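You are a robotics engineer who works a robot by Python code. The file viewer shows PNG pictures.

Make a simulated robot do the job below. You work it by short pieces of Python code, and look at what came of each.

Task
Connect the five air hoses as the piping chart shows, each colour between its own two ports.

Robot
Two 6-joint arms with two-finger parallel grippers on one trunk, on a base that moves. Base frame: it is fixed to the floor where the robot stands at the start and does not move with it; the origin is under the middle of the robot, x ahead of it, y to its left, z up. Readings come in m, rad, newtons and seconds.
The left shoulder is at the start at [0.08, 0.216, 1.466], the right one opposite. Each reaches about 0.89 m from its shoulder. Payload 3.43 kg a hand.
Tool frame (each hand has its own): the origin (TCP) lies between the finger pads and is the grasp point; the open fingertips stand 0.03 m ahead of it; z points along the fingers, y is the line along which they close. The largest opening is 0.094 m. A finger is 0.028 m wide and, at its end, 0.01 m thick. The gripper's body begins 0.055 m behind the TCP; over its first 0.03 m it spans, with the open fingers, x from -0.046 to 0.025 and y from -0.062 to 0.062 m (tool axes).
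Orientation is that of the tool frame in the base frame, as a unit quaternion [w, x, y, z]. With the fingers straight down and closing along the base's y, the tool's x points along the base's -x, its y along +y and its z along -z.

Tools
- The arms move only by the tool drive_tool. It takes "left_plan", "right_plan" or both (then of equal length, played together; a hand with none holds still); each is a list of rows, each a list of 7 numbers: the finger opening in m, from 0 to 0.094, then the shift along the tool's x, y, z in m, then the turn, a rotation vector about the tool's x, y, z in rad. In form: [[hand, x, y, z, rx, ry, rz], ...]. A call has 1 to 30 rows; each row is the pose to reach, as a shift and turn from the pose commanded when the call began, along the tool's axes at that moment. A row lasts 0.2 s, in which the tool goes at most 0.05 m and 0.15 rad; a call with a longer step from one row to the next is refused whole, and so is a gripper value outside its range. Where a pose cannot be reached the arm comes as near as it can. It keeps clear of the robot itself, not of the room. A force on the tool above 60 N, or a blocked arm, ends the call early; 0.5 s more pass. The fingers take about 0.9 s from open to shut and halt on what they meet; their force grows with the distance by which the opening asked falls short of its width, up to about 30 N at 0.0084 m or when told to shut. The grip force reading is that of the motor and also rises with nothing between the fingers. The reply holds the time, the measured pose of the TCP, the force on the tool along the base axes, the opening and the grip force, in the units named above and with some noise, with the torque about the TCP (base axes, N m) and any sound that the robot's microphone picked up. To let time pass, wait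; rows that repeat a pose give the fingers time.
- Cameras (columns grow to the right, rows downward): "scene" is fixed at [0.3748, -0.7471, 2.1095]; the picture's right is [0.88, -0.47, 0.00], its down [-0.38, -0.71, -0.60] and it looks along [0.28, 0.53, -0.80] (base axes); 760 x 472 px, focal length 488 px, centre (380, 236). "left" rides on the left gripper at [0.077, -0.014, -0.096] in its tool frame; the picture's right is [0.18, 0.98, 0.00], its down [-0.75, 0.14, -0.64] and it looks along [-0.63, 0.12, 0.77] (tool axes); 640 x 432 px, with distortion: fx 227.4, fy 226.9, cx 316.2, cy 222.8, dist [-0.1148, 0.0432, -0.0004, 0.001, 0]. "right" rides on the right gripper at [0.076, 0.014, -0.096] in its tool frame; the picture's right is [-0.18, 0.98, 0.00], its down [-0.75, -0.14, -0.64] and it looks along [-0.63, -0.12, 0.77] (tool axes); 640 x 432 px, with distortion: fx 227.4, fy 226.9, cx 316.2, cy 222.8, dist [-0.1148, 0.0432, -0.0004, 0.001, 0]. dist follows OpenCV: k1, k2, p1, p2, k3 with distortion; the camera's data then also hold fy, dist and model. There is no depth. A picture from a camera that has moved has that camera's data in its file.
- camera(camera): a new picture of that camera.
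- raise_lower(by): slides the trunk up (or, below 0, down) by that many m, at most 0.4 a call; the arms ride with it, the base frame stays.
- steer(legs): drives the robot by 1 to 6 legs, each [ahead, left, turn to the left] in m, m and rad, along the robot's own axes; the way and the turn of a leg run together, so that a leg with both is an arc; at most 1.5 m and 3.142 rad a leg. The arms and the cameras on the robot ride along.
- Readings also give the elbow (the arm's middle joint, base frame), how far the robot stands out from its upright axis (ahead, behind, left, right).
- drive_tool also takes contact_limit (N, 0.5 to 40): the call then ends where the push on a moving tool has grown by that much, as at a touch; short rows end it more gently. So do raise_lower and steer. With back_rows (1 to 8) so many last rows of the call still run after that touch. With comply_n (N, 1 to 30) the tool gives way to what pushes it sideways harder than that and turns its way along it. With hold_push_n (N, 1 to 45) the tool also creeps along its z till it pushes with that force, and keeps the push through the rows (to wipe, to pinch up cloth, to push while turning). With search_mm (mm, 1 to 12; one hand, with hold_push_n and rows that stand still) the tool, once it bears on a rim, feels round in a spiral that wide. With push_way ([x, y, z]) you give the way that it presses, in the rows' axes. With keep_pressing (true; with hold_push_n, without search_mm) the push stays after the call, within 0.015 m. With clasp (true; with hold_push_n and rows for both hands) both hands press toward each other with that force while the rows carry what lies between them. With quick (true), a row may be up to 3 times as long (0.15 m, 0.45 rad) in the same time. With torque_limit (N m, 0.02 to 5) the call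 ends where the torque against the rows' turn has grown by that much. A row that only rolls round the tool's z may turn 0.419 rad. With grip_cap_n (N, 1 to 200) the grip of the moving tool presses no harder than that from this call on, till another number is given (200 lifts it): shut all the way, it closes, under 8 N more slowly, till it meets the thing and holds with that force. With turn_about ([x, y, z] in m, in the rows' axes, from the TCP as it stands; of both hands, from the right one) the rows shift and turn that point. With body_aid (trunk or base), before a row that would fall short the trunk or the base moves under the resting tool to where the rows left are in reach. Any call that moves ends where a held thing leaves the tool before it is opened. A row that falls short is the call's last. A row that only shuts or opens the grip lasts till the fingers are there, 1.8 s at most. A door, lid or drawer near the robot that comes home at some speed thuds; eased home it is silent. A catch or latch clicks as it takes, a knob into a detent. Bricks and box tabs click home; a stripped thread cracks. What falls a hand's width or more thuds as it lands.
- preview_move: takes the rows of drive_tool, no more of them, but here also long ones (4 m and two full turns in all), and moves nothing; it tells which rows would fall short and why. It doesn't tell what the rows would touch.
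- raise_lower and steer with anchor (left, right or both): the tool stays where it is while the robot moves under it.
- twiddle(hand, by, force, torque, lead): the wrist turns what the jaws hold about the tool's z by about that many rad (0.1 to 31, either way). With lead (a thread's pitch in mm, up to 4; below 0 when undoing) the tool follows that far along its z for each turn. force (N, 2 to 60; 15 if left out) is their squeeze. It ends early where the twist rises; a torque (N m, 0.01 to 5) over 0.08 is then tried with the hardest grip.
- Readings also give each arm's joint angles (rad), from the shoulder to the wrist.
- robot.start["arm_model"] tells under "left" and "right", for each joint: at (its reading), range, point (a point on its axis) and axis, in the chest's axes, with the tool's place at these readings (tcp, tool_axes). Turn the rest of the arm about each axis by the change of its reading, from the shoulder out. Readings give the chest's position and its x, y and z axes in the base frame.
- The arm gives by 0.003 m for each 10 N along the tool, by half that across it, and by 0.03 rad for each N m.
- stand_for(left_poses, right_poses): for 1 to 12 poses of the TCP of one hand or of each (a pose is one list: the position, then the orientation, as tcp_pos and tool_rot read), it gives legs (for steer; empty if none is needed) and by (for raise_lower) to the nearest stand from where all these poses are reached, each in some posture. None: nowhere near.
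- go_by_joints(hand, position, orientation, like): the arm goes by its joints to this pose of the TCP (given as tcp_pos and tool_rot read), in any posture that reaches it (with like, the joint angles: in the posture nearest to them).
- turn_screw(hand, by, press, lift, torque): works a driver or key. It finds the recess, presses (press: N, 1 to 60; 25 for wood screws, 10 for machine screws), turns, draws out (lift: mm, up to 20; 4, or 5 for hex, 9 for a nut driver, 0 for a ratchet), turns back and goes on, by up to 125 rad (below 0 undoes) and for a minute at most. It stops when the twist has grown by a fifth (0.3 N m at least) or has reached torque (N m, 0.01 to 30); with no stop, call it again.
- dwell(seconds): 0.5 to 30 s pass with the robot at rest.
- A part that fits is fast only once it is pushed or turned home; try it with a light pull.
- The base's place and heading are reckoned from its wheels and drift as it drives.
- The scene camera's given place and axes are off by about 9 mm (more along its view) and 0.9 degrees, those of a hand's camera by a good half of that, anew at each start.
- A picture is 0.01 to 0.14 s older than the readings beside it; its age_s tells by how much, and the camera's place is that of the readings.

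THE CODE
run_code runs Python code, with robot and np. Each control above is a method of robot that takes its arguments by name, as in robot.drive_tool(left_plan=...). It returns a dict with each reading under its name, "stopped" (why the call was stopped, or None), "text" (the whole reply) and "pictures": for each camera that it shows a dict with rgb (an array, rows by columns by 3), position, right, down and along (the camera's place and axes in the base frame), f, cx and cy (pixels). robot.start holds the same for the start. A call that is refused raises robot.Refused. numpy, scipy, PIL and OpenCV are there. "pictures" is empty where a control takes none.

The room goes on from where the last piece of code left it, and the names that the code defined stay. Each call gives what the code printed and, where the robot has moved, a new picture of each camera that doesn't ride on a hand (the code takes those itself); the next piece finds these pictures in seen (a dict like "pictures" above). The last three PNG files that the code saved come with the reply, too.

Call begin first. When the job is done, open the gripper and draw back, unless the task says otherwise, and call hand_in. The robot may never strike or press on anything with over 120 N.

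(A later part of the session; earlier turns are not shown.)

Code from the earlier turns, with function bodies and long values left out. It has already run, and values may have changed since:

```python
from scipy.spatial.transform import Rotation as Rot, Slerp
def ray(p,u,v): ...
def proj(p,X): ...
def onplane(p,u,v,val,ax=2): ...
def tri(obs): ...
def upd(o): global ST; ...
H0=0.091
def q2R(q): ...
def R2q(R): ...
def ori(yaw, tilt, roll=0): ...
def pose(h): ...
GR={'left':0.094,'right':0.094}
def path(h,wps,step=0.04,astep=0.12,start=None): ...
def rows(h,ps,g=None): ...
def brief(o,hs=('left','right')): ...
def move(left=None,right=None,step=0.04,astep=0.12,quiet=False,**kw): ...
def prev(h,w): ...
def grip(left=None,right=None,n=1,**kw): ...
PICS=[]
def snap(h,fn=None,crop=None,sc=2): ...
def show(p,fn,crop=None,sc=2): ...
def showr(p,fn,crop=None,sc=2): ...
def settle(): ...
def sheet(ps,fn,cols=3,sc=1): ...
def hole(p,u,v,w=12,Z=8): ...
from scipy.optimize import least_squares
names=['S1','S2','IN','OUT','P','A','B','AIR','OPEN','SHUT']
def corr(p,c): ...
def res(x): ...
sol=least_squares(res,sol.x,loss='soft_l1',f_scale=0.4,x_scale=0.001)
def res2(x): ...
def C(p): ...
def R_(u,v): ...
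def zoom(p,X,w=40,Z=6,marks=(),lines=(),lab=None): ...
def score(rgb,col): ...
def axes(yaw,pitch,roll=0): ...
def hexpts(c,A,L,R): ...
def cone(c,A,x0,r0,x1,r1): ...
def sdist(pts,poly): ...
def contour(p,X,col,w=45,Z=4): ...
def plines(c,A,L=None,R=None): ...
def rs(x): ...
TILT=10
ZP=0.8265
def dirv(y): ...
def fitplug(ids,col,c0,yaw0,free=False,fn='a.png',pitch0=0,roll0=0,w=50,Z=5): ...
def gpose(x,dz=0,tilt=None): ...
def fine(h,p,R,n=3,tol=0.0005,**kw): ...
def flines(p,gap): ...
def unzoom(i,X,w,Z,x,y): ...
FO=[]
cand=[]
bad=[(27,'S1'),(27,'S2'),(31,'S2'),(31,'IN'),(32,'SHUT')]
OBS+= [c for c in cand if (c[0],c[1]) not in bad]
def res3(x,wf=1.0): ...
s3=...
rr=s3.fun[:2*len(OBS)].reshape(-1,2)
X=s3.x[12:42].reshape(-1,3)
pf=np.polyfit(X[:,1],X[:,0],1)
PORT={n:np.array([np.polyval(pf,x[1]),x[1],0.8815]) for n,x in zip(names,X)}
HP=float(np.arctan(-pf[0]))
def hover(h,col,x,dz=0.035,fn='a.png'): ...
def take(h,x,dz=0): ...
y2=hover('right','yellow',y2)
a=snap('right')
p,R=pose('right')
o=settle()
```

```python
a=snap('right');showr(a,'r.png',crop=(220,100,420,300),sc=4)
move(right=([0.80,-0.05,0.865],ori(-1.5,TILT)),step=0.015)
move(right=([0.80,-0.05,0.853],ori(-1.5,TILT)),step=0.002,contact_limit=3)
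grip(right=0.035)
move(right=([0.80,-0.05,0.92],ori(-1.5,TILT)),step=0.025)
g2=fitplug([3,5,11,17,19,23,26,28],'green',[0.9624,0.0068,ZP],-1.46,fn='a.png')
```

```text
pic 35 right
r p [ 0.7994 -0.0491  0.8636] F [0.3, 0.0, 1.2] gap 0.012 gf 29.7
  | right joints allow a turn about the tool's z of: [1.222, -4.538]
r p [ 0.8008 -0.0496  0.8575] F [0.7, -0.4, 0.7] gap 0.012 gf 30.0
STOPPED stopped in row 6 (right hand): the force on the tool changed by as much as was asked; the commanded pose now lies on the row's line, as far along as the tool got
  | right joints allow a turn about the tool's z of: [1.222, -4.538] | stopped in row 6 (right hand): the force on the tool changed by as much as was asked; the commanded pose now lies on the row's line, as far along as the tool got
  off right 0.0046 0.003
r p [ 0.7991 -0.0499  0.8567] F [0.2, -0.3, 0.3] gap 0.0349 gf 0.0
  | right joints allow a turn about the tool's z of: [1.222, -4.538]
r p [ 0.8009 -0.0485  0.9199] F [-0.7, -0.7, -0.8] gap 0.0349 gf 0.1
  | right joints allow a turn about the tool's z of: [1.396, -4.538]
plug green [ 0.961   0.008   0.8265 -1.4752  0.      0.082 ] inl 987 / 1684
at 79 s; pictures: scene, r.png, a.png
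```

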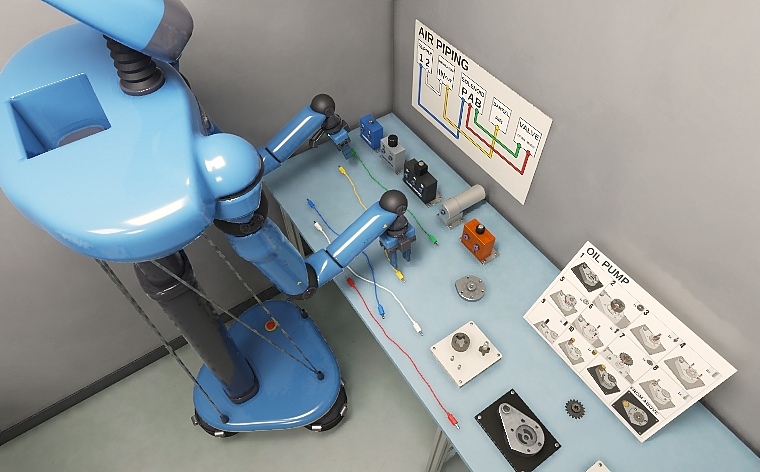

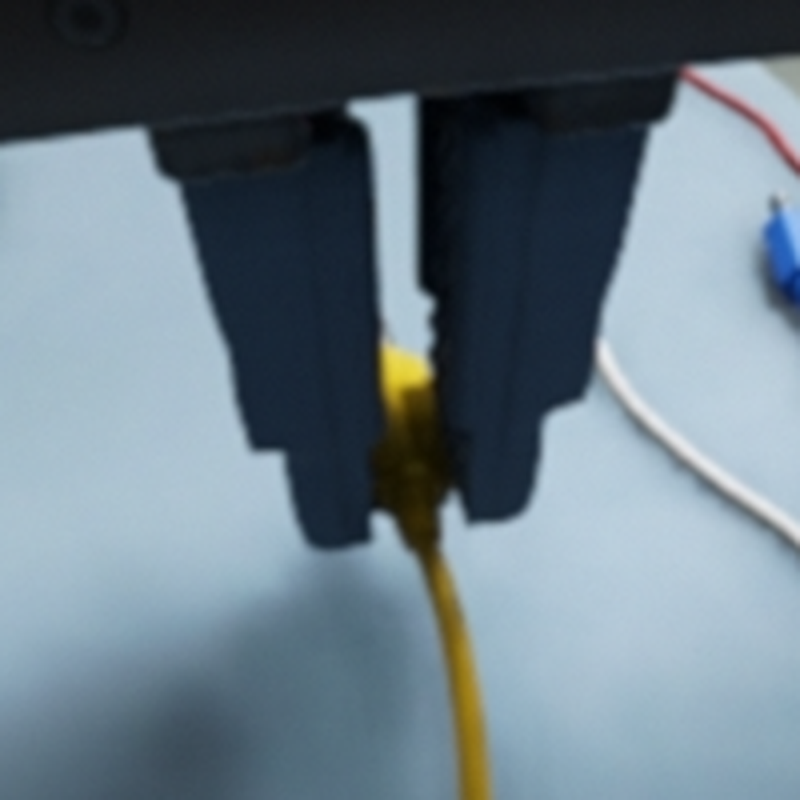

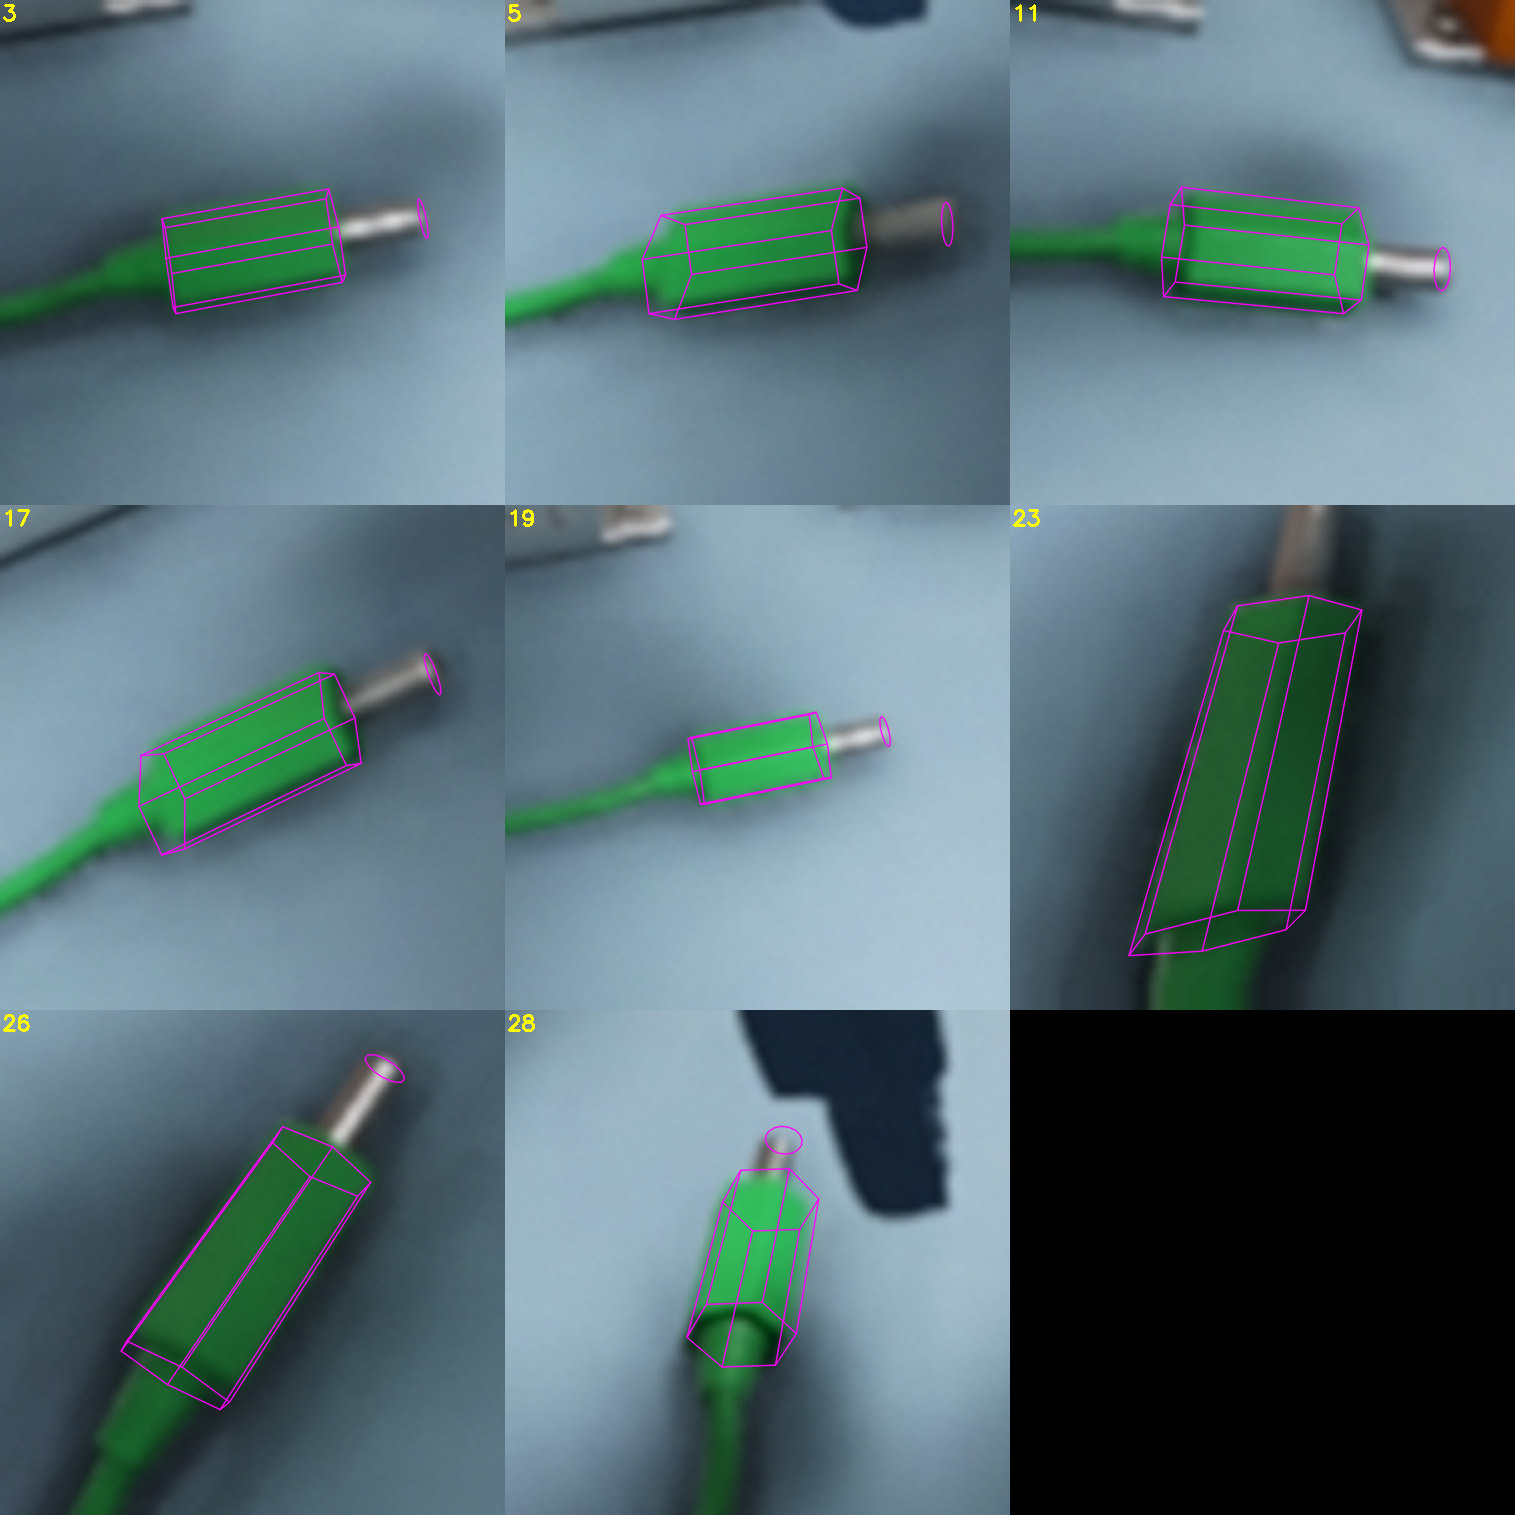

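```python
# points in a frame along the port line
nrm=dirv(HP);lat=dirv(HP+np.pi/2)
def loc(X,n): d=X-PORT[n]; return np.array([d@nrm,d@lat,X[2]])
for n,obs in [('A',[(2,590,164),(3,66,165)]),('A',[(2,550,168),(3,24,176)]),('A',[(2,634,177),(3,78,172)]),('IN',[(18,1592,1028),(20,48,1470)])]:
    X,e=tri([(C(i),*R_(u,v)) for i,u,v in obs]);print(loc(X,n),e)
def box(n,s0,s1,l0,l1,z):
    f=lambda s,l:np.r_[(PORT[n]+s*nrm+l*lat)[:2],z]
    return [(f(s0,l0),f(s0,l1)),(f(s0,l1),f(s1,l1)),(f(s1,l1),f(s1,l0)),(f(s1,l0),f(s0,l0))]
move(right=([0.86,0.05,0.97],ori(H0,30)),left=([0.84,0.34,0.97],ori(H0,30)),quiet=True)
grip(left=0.094,right=0.094);settle()
a=snap('left');b=snap('right');showr(a,'l.png');showr(b,'r.png')
```

```text
[0.0298 0.0004 0.956 ] [0.0005, 0.0005]
[0.0279 0.03   0.9496] [0.0005, 0.0005]
[ 0.0163 -0.0172  0.9494] [0.0002, 0.0002]
[-0.0415 -0.0305  0.9511] [0.0235, 0.0235]
l p [0.84   0.3395 0.9716] F [-0.1, -0.3, 0.2] gap 0.094 gf 0.0
r p [0.858  0.0493 0.9704] F [0.0, 0.1, 0.1] gap 0.0941 gf 0.0
  | left joints allow a turn about the tool's z of: [3.142, -2.793] | right joints allow a turn about the tool's z of: [2.793, -3.142]
pic 36 left
pic 37 right
at 84 s; pictures: scene, l.png, r.png
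```

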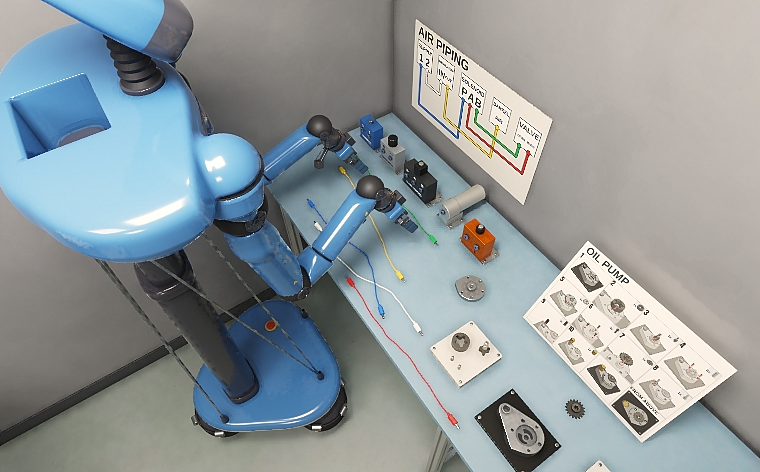

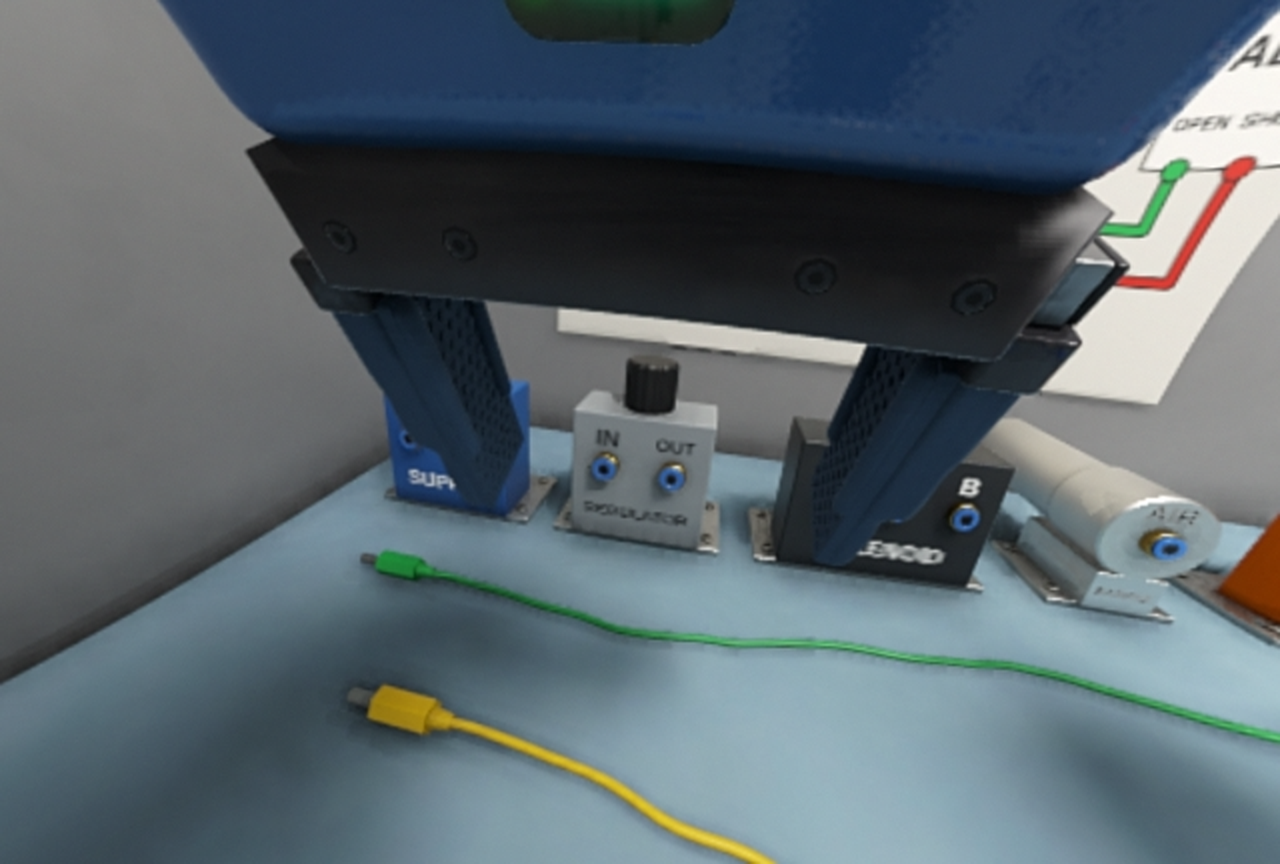

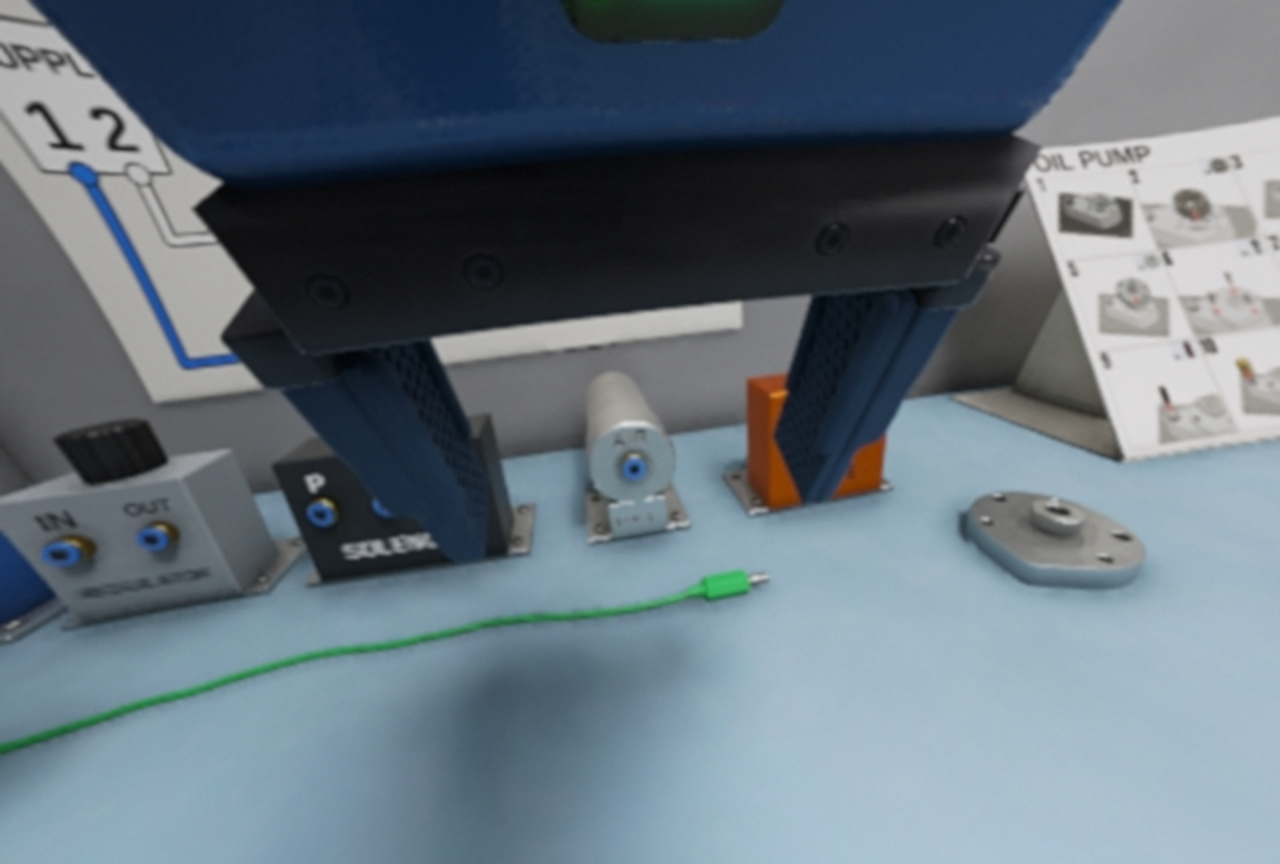

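```python
X,e=tri([(C(36),*R_(326,179)),(C(37),*R_(54,215))]);print(loc(X,'IN'),e)
TILT=4; ZG=0.8505; SOFF=0.006
grip(left=0.05,right=0.032)
move(right=([0.92,0.02,0.93],ori(-1.475,TILT)),quiet=True)
g2=hover('right','green',g2)
```

```text
[ 0.0305 -0.0222  0.9482] [0.0022, 0.0022]
l p [0.8401 0.3391 0.9718] F [0.1, -0.9, 0.8] gap 0.0494 gf 0.1
r p [0.8599 0.0487 0.9708] F [0.0, -0.1, 0.4] gap 0.0322 gf 0.1
  | left joints allow a turn about the tool's z of: [3.142, -2.793] | right joints allow a turn about the tool's z of: [2.793, -3.142]
pic 38 right
plug green [ 0.9618  0.0096  0.8265 -1.4816  0.      0.4799] inl 127 / 208
at 90 s; pictures: scene, r.png, a.png
```

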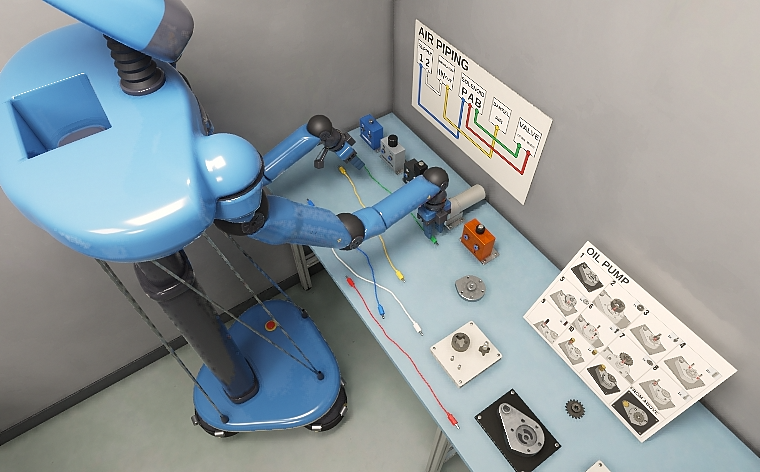

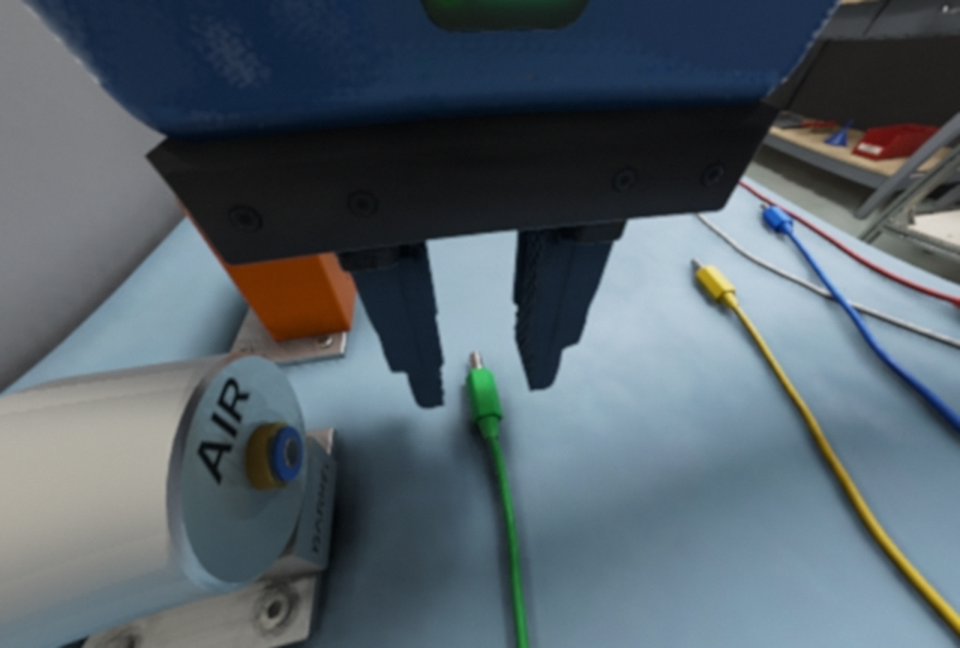

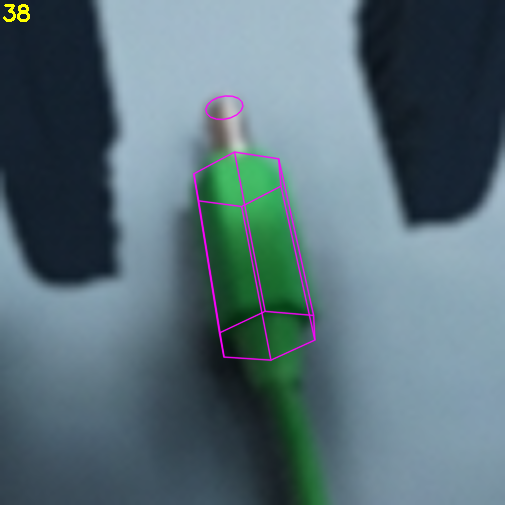

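```python
def take(h,x,dz=0):
    move(**{h:gpose(x,0.012+dz)},quiet=True,step=0.015)
    fine(h,*gpose(x,0.005+dz),n=2)
    p,R=gpose(x,dz-0.003)
    o=upd(robot.drive_tool(**{h+'_plan':rows(h,path(h,[(p,R)],0.0012))},contact_limit=3)); print('touch',pose(h)[0],'want',gpose(x,dz)[0],bool(o['stopped']))
    o=grip(**{h:0.0}); o=settle(); print('held',pose(h)[0],o[h+'_mean force'],o[h+'_finger_gap'])
    return o
g2[1]=0.009
take('right',g2)
p,R=pose('right');G=(p,R)
move(right=(p+[0,0,0.03],None),step=0.01)
a=snap('right');showr(a,'r.png',crop=(220,100,420,300),sc=4)
```

```text
fine right [0.9595 0.0163 0.8537] err [-1.7254  1.3239 -1.8   ] [ 0.0002  0.0045 -0.0016] F [-0.4, -0.3, 0.4]
touch [0.962  0.0153 0.8505] want [0.9612 0.015  0.8505] True
r p [0.9619 0.0154 0.8505] F [0.5, 0.4, 0.9] gap 0.0136 gf 30.0
  | right joints allow a turn about the tool's z of: [1.222, -4.538]
held [0.9618 0.0154 0.8505] [-0.03, -0.26, 0.76] 0.0136
r p [0.9597 0.0142 0.8811] F [0.7, 0.6, -0.1] gap 0.0136 gf 30.1
  | right joints allow a turn about the tool's z of: [1.222, -4.538]
pic 39 right
at 97 s; pictures: scene, r.png
```

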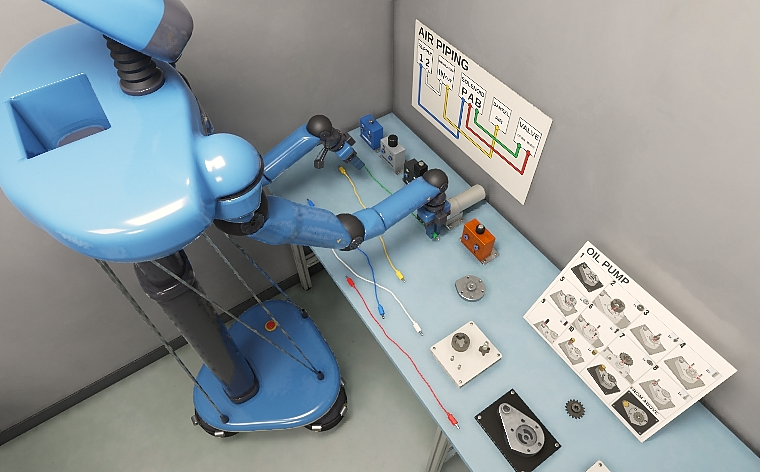

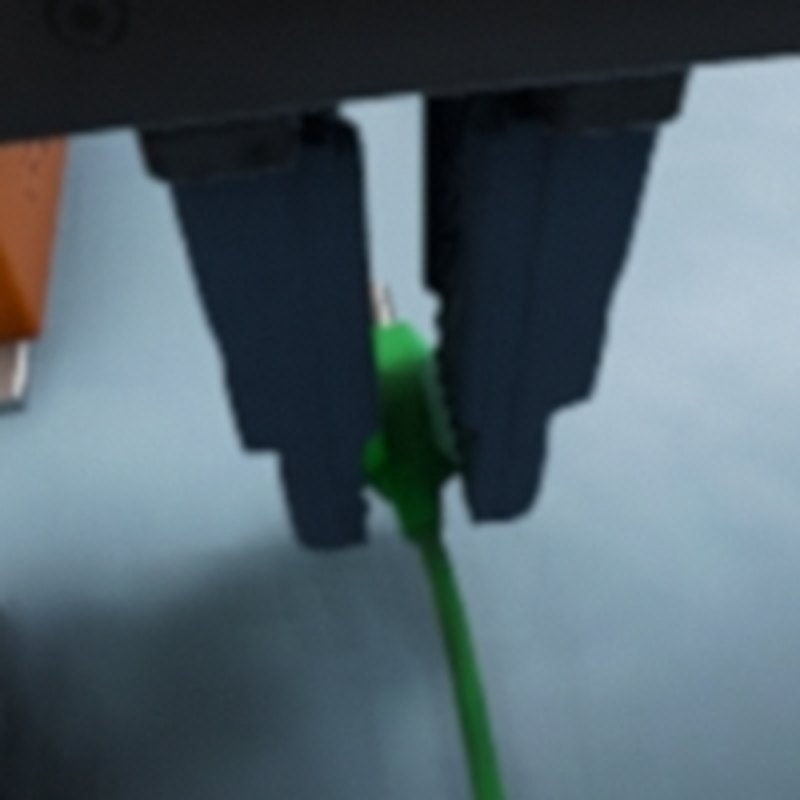

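```python
INH={}
def sethand(h,x,G):
    p,R=G; c=R.T@(x[:3]-p); c[1]=0
    a=R.T@dirv(x[3]); a[1]=0; a/=np.linalg.norm(a)
    INH[h]=dict(c=c,a=a); print('inhand',c,a,np.degrees(np.arctan2(a[2],-a[0])))
TIP=0.027
def ipose(h,n,back,dl=0,dz=0):
    # tool pose with the plug's tip `back` before the port's face
    c,a=INH[h]['c'],INH[h]['a']
    t=90-np.degrees(np.arctan2(-a[0],a[2]))  # angle of the axis in the tool
    R=ori(HP,-t) 
    tip=PORT[n]-back*nrm+dl*lat+np.array([0,0,dz])
    return tip-R@(c+TIP*a),R
sethand('right',g2,G)
P,R=ipose('right','OPEN',0.015);print(P,R@INH['right']['a'],nrm)
def lookpose(h,T,yaw,tilt,d):
    R=ori(yaw,tilt); cam=np.array([0.077,-0.014 if h=='left' else 0.014,-0.096])
    v=np.array([0,0,0.02])-cam; v/=np.linalg.norm(v)
    return T-R@(cam+v*d),R
print(lookpose('left',PORT['OPEN']-0.02*nrm,-1.15,32,0.23))
move(right=[([0.94,-0.01,0.905],None),([0.94,-0.05,0.905],R)],step=0.02,astep=0.1)
move(right=(P,R),step=0.015);fine('right',P,R)
prev('left',[([0.88,0.2,0.95],ori(-1.15,32)),lookpose('left',PORT['OPEN']-0.02*nrm,-1.15,32,0.23)])
```

```text
inhand [-0.0048  0.      0.0244] [-0.998  0.     0.064] 3.6683519052857547
[ 0.985  -0.0708  0.9096] [ 0.987   0.0979 -0.1277] [0.9951 0.0987 0.    ]
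(array([0.964 , 0.0121, 0.9355]), array([[-0.3464,  0.9128,  0.2165],
       [ 0.7741,  0.4085, -0.4837],
       [-0.5299,  0.    , -0.848 ]]))
r p [ 0.9407 -0.0494  0.9038] F [0.3, 0.7, -0.8] gap 0.0136 gf 30.5
  | right joints allow a turn about the tool's z of: [2.967, -2.967]
r p [ 0.9855 -0.07    0.9105] F [0.3, 0.4, 0.5] gap 0.0136 gf 29.9
  | right joints allow a turn about the tool's z of: [2.967, -2.793]
fine right [ 0.9853 -0.0726  0.9097] err [ 0.3497 -1.7706  0.14  ] [ 0.0049  0.0003 -0.0069] F [0.4, -0.6, -0.1]
every row is in reach
at 104 s; pictures: scene
```

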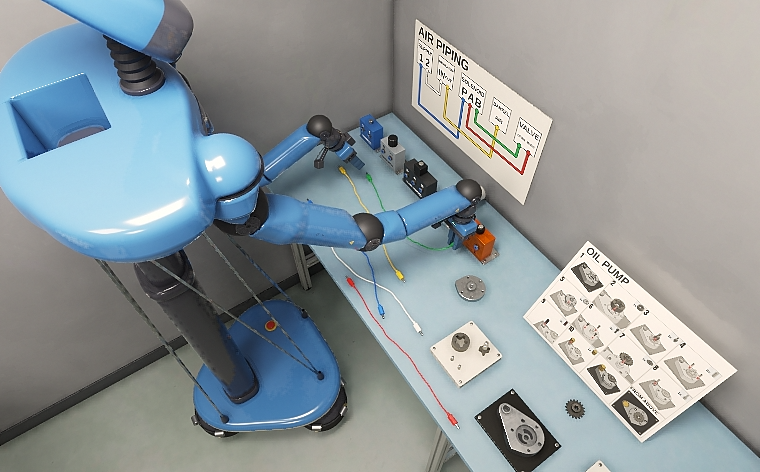

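```python
def ipose(h,n,back,dl=0,dz=0):
    c,a=INH[h]['c'],INH[h]['a']
    t=np.degrees(np.arctan2(a[2],-a[0]))
    R=ori(HP,t) 
    tip=PORT[n]-back*nrm+dl*lat+np.array([0,0,dz])
    return tip-R@(c+TIP*a),R
P,R=ipose('right','OPEN',0.015);print(P,R@INH['right']['a'])
move(right=(P,R),step=0.005,astep=0.04)
def nudge(h,d,n=2,**kw):
    p,R=pose(h); o=upd(robot.drive_tool(**{h+'_plan':[[GR[h]]+[float(v) for v in R.T@np.array(d)]+[0,0,0]]*n},**kw)); return o
for d in [(0,0,0),(0,0,0),(0,.001,0),(0,.001,0),(0,.001,0),(0,0,0),(0,-.001,0),(0,-.001,0),(0,-.001,0),(0,0,0),(0,0,.001),(0,0,.001),(0,0,-.001),(0,0,-.001),(0,0,0)]:
    o=nudge('right',d); print(d,(pose('right')[0]-P)*1000,Rot.from_matrix(pose('right')[1]@R.T).as_rotvec(),o['clock'],o['chest position'])
```

```text
[ 0.9816 -0.0712  0.9055] [0.9951 0.0987 0.    ]
r p [ 0.9809 -0.0692  0.9066] F [0.0, 1.0, -0.4] gap 0.0136 gf 30.2
  | right joints allow a turn about the tool's z of: [2.967, -2.793]
(0, 0, 0) [-0.3292  1.8588  0.8049] [-0.0072 -0.0004  0.001 ] 106.0 [0.3174, 0.1289, 1.3943]
(0, 0, 0) [-0.4292  1.8588  0.8049] [-0.0072 -0.0004  0.001 ] 106.5 [0.3173, 0.1289, 1.3943]
(0, 0.001, 0) [-0.4292  1.8588  0.9049] [-0.0072 -0.0004  0.001 ] 107.0 [0.3172, 0.1289, 1.3943]
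(0, 0.001, 0) [-1.6292  1.9588  0.9049] [-0.0072 -0.0004  0.001 ] 107.5 [0.3172, 0.129, 1.3943]
(0, 0.001, 0) [-0.6292  2.9588  0.5049] [-0.0072 -0.0004  0.001 ] 108.0 [0.3172, 0.1289, 1.3943]
(0, 0, 0) [-0.6292  2.8588  0.5049] [-0.0072 -0.0004  0.001 ] 108.5 [0.3172, 0.1289, 1.3943]
(0, -0.001, 0) [-0.3292  2.4588  1.2049] [-0.0072 -0.0004  0.001 ] 109.0 [0.3172, 0.1289, 1.3943]
(0, -0.001, 0) [-1.6292  1.8588  0.3049] [-0.0072 -0.0004  0.001 ] 109.5 [0.3172, 0.1289, 1.3943]
(0, -0.001, 0) [ 0.0708  0.6588 -0.1951] [-0.0072 -0.0004  0.001 ] 110.1 [0.3172, 0.1289, 1.3943]
(0, 0, 0) [ 0.0708  0.5588 -0.2951] [-0.0072 -0.0004  0.001 ] 110.5 [0.3172, 0.1289, 1.3943]
(0, 0, 0.001) [-0.7292  0.7588  2.4049] [-0.0072 -0.0004  0.001 ] 111.0 [0.3172, 0.1289, 1.3943]
(0, 0, 0.001) [-0.5292  0.0588  3.5049] [-0.0072 -0.0004  0.001 ] 111.5 [0.3172, 0.1289, 1.3943]
(0, 0, -0.001) [-1.2292  0.5588  1.9049] [-0.0072 -0.0004  0.001 ] 112.0 [0.3172, 0.1289, 1.3943]
(0, 0, -0.001) [-1.9292  0.4588  0.8049] [-0.0072 -0.0004  0.001 ] 112.5 [0.3172, 0.1289, 1.3943]
(0, 0, 0) [-1.9292  0.3588  0.8049] [-0.0072 -0.0004  0.001 ] 113.0 [0.3172, 0.1289, 1.3943]
at 113 s; pictures: scene
```

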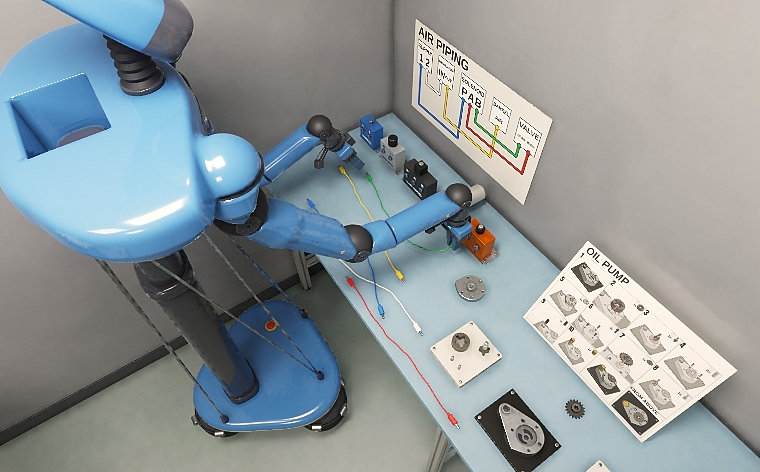

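```python
grip(left=0.094)
LP=lookpose('left',PORT['OPEN']-0.02*nrm,-1.2,35,0.26);print(LP[0])
move(left=[([0.88,0.2,0.96],ori(-1.2,35)),LP],step=0.03);settle()
def hand_plug(h):
    p,R=pose(h);c=p+R@INH[h]['c'];a=R@INH[h]['a']
    return c,axes(np.arctan2(a[1],a[0]),np.arcsin(a[2]))
def ring(n,r=0.003):
    t=cone(PORT[n],axes(HP,0),0,r,0,r)[:16]; return [(t[i],t[(i+1)%16]) for i in range(16)]
def check(h,n,other=True,w=40,Z=8):
    c,A=hand_plug(h);T=c+A[:,0]*TIP
    d=T-PORT[n];print('tip-port (along,lat,z) mm',np.array([d@nrm,d@lat,d[2]])*1000)
    ts=[];ids=[]
    for hh in ([h,'left' if h=='right' else 'right'] if other else [h]):
        a=snap(hh);ids.append(a['id'])
        ts+=[zoom(a['id'],T-0.005*nrm,w=w,Z=Z,lines=plines(c,A)+ring(n)),zoom(a['id'],T-0.005*nrm,w=w,Z=Z)]
    sheet(ts,'a.png',cols=2);return ids
ids=check('right','OPEN');showr(PICS[ids[1]],'l.png')
```

```text
l p [0.8403 0.3392 0.972 ] F [1.1, -0.7, -0.5] gap 0.0938 gf 0.0
  | left joints allow a turn about the tool's z of: [3.142, -2.793]
[0.9542 0.0416 0.9415]
l p [0.9527 0.0421 0.94  ] F [-0.3, -0.5, 1.1] gap 0.0938 gf 0.1
  | left joints allow a turn about the tool's z of: [2.094, -3.84]
tip-port (along,lat,z) mm [-16.682    0.4881   0.4962]
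pic 40 right
pic 41 left
at 119 s; pictures: scene, a.png, l.png
```

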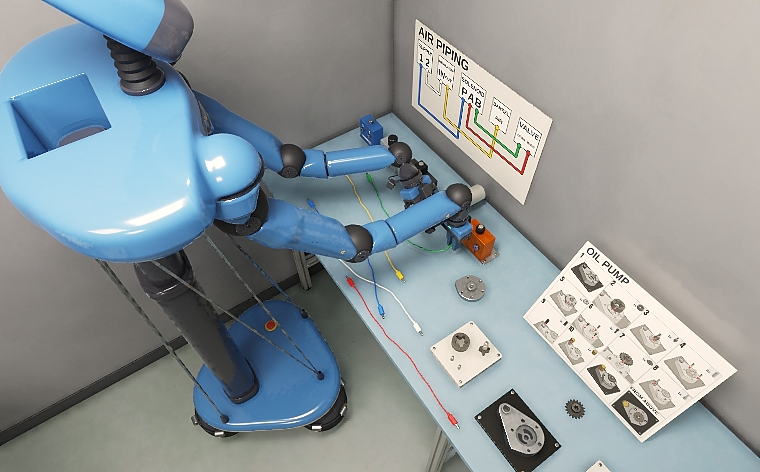

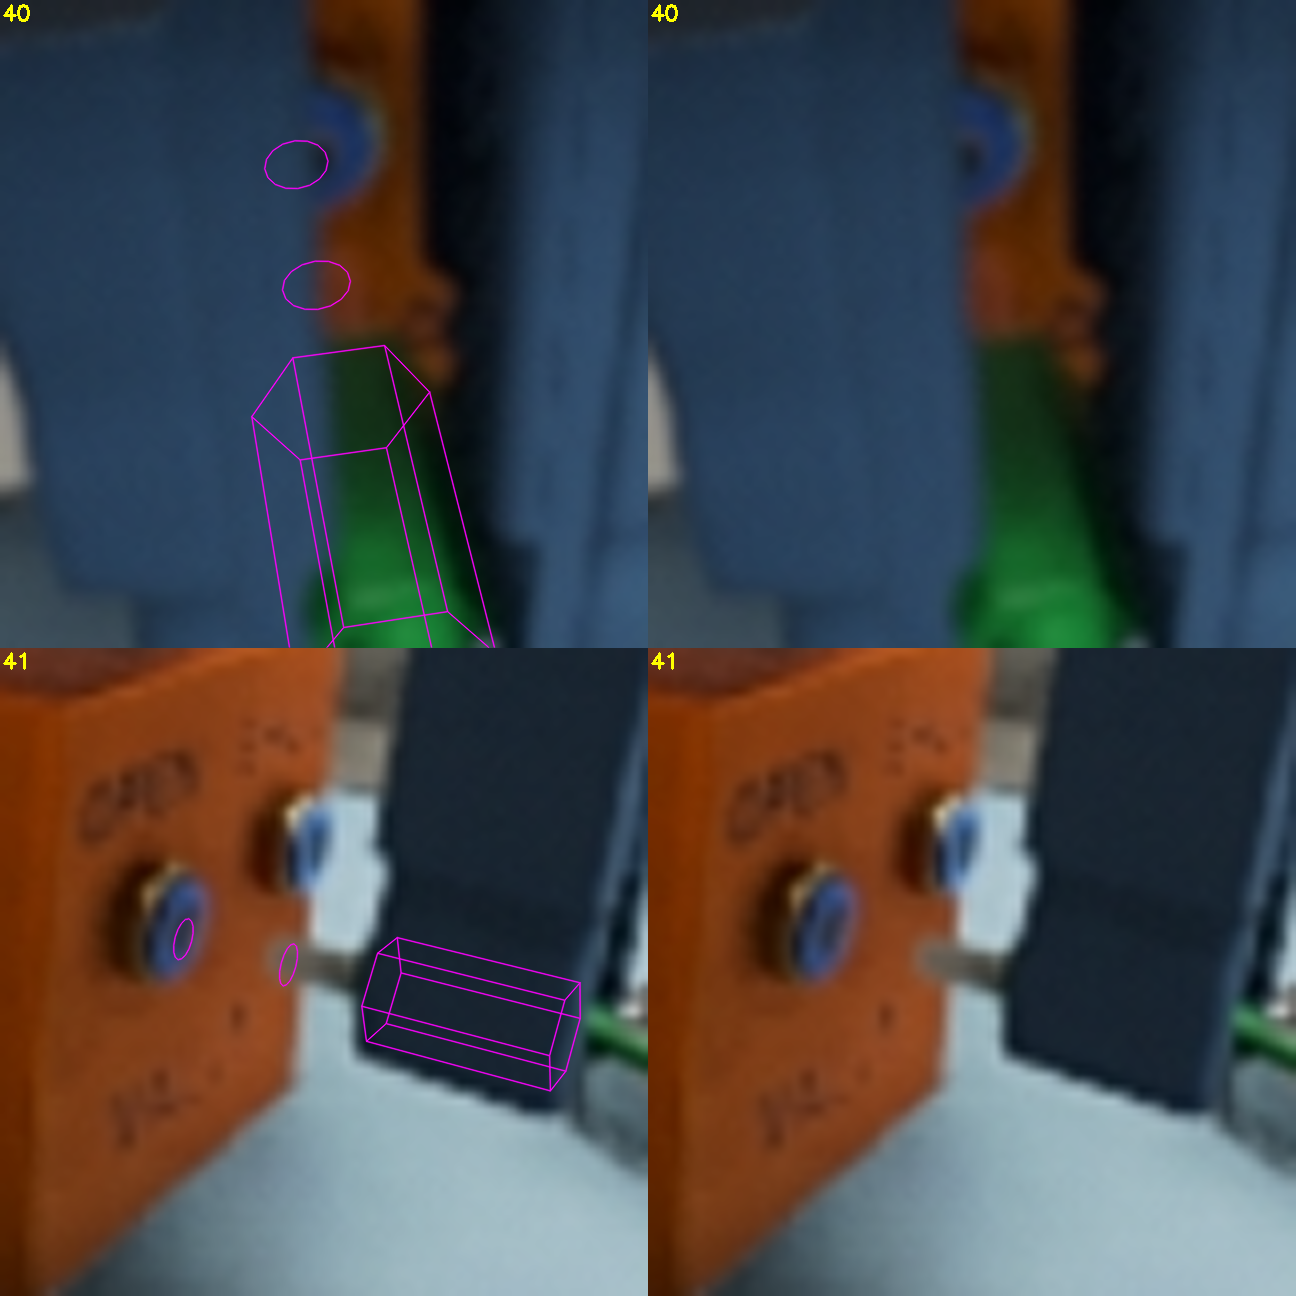

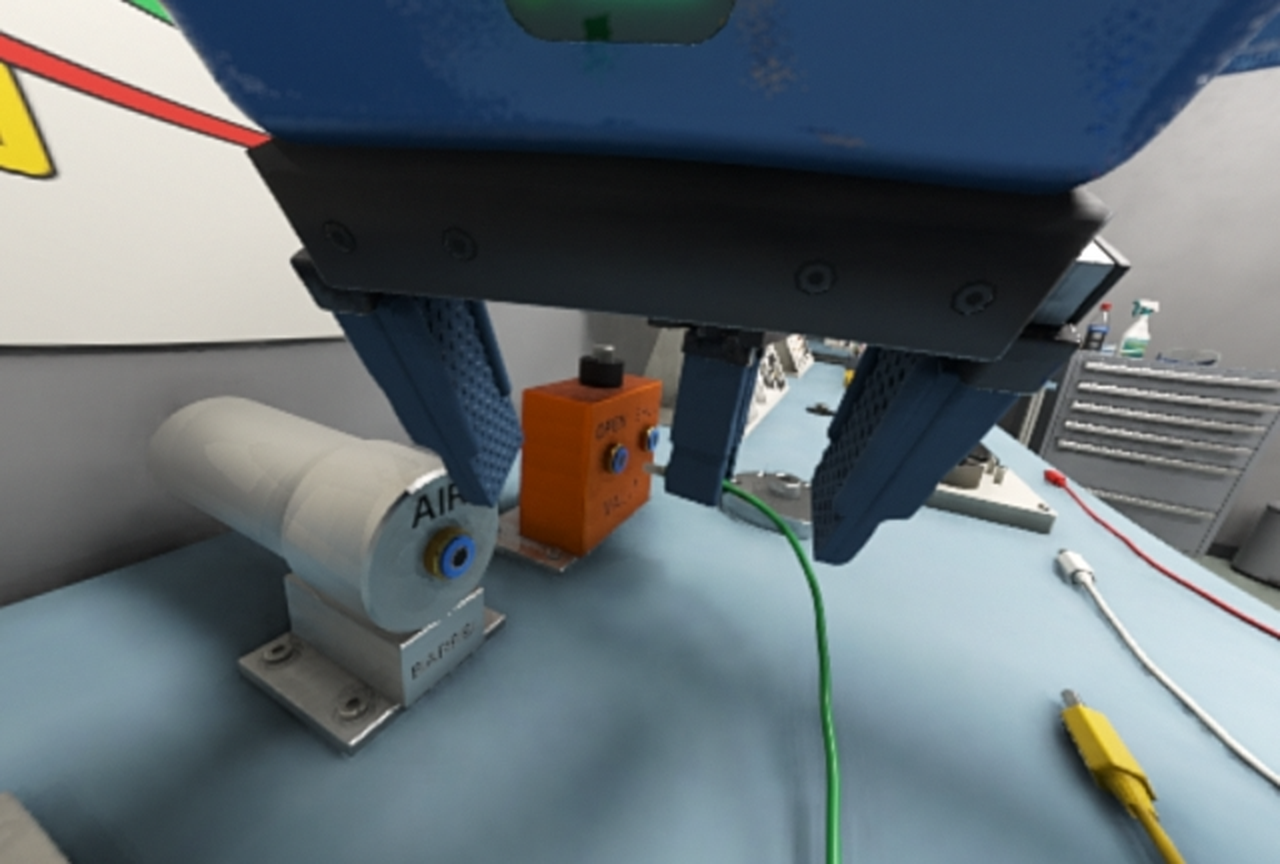

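```python
def rel(h,n):
    c,A=hand_plug(h);d=c+A[:,0]*TIP-PORT[n];return np.array([d@nrm,d@lat,d[2]])*1000
def align(h,n,back,dl=0,dz=0,tol=0.6,tries=6):
    P,R=ipose(h,n,back,dl,dz)
    move(**{h:(P,R)},step=0.004,astep=0.04,quiet=True,contact_limit=6)
    for i in range(tries):
        e=np.array([-back,dl,dz])*1000-rel(h,n)
        if np.hypot(e[1],e[2])<tol: break
        nudge(h,0.6e-3*(e[1]*lat+[0,0,e[2]]))
    print('aligned',rel(h,n),i)
def push(h,n,d,lim,step=0.001):
    p,R=pose(h);k=max(1,int(np.ceil(abs(d)/step)))
    rw=[[GR[h]]+[float(v) for v in R.T@nrm*d*(i+1)/k]+[0,0,0] for i in range(k)]
    o=upd(robot.drive_tool(**{h+'_plan':rw},contact_limit=lim))
    F=np.array(o[h+'_ft_force'])
    ex=[t for t in o['text'].split('\n') if not t.startswith(('left','right','clock','trunk','robot x','stands','chest'))]
    print('push',d,'rel',rel(h,n),'F',np.array([F@nrm,F@lat,F[2]]),'gap',o[h+'_finger_gap'],[e[:60] for e in ex]);return o
align('right','OPEN',0.004,dl=-0.0005)
o=push('right','OPEN',0.010,6)
ids=check('right','OPEN')
```

```text
aligned [-3.4118 -0.8761 -1.2277] 5
push 0.01 rel [-0.5784 -1.7696 -1.0939] F [-1.264   0.4269 -1.    ] gap 0.0136 ['stopped in row 6 (right hand): the force on the tool changed']
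tip-port (along,lat,z) mm [-0.5784 -1.7696 -1.0939]
pic 42 right
pic 43 left
at 125 s; pictures: scene, a.png
```

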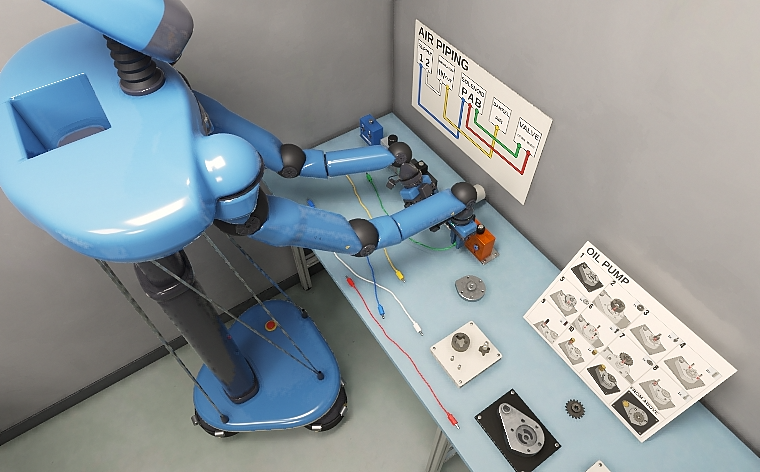

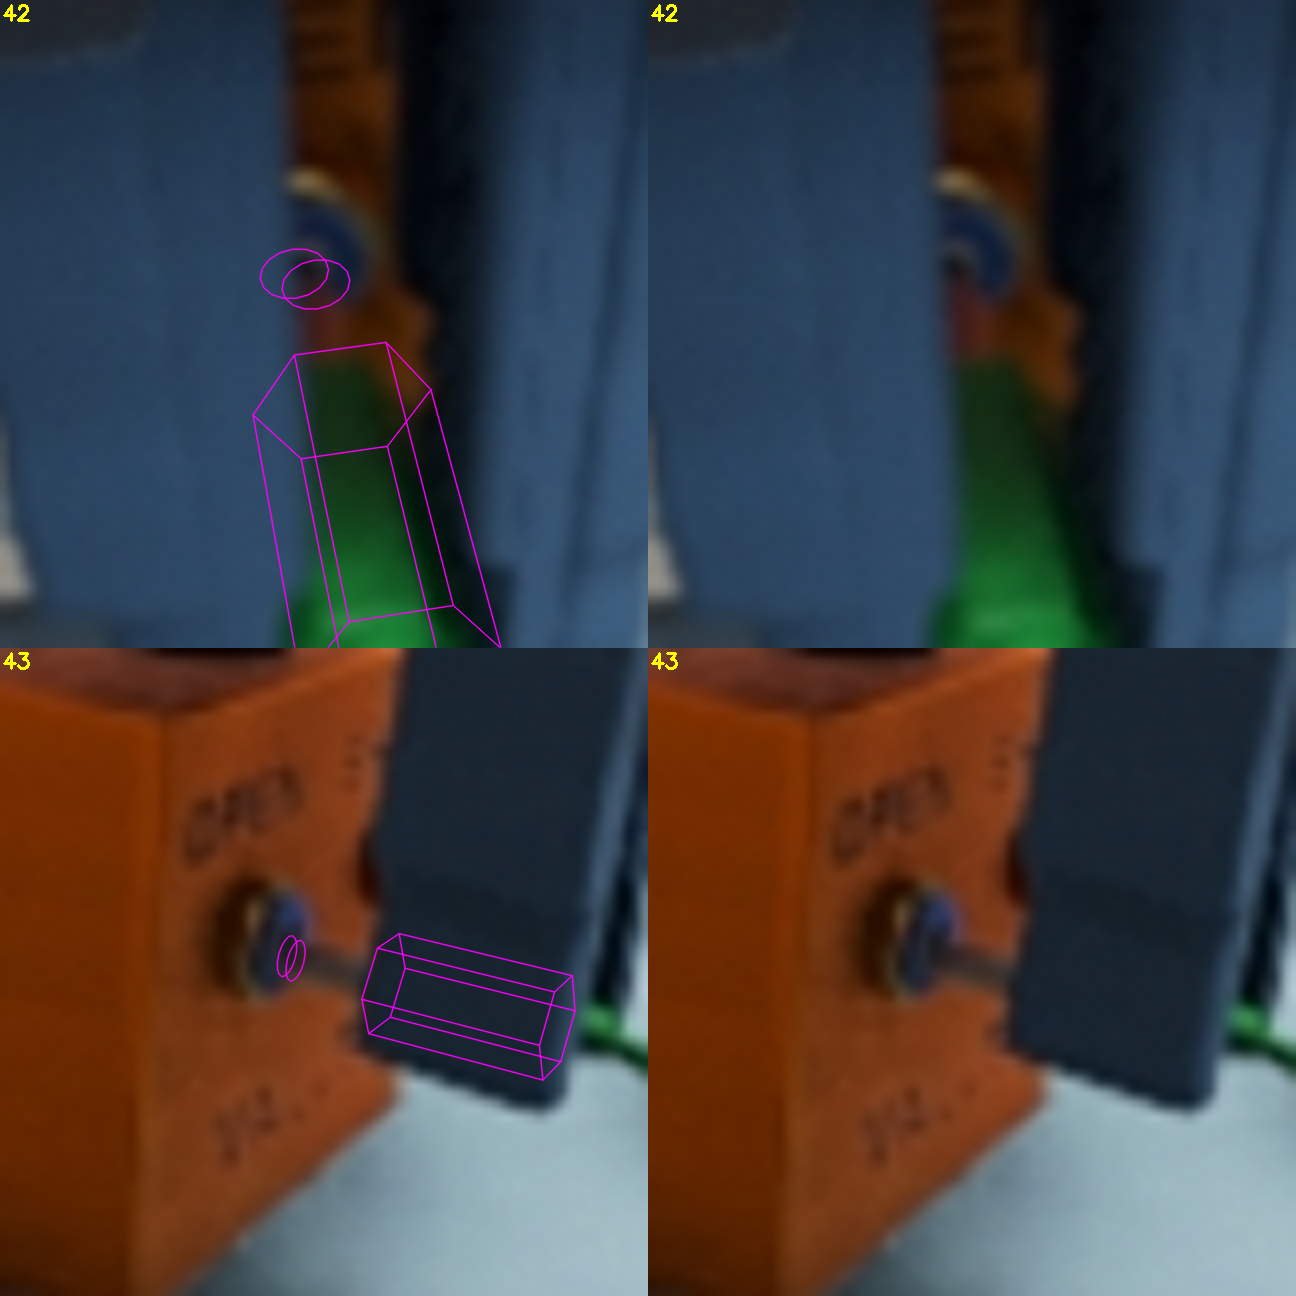

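```python
def search(h,n,F=15,mm=3,k=3):
    p,R=pose(h)
    o=upd(robot.drive_tool(**{h+'_plan':[[GR[h],0,0,0,0,0,0]]*k},hold_push_n=F,search_mm=mm,push_way=[float(v) for v in R.T@nrm]))
    Fv=np.array(o[h+'_ft_force'])
    ex=[t for t in o['text'].split('\n') if not t.startswith(('left','right','trunk','robot x','stands','chest'))]
    print('search rel',rel(h,n),'F',np.array([Fv@nrm,Fv@lat,Fv[2]]),'gap',o[h+'_finger_gap'],ex);return o
nudge('right',-0.001*nrm+0.0014*lat+[0,0,0.0015]);print(rel('right','OPEN'))
o=search('right','OPEN')
ids=check('right','OPEN')
```

```text
[-0.6047  1.4361  0.9695]
search rel [8.2253 1.2115 0.8586] F [-4.3777 -0.5706  2.2   ] gap 0.0136 ['clock: 128.7', 'the right tool went since the first touch: [0.0057, 0.0006, 0.0012]', 'stopped in row 3 (right hand): it sank and bears again, or is held from two sides; the commanded pose is now the measured one']
tip-port (along,lat,z) mm [8.2253 1.2115 0.8586]
pic 44 right
pic 45 left
at 129 s; pictures: scene, a.png
```

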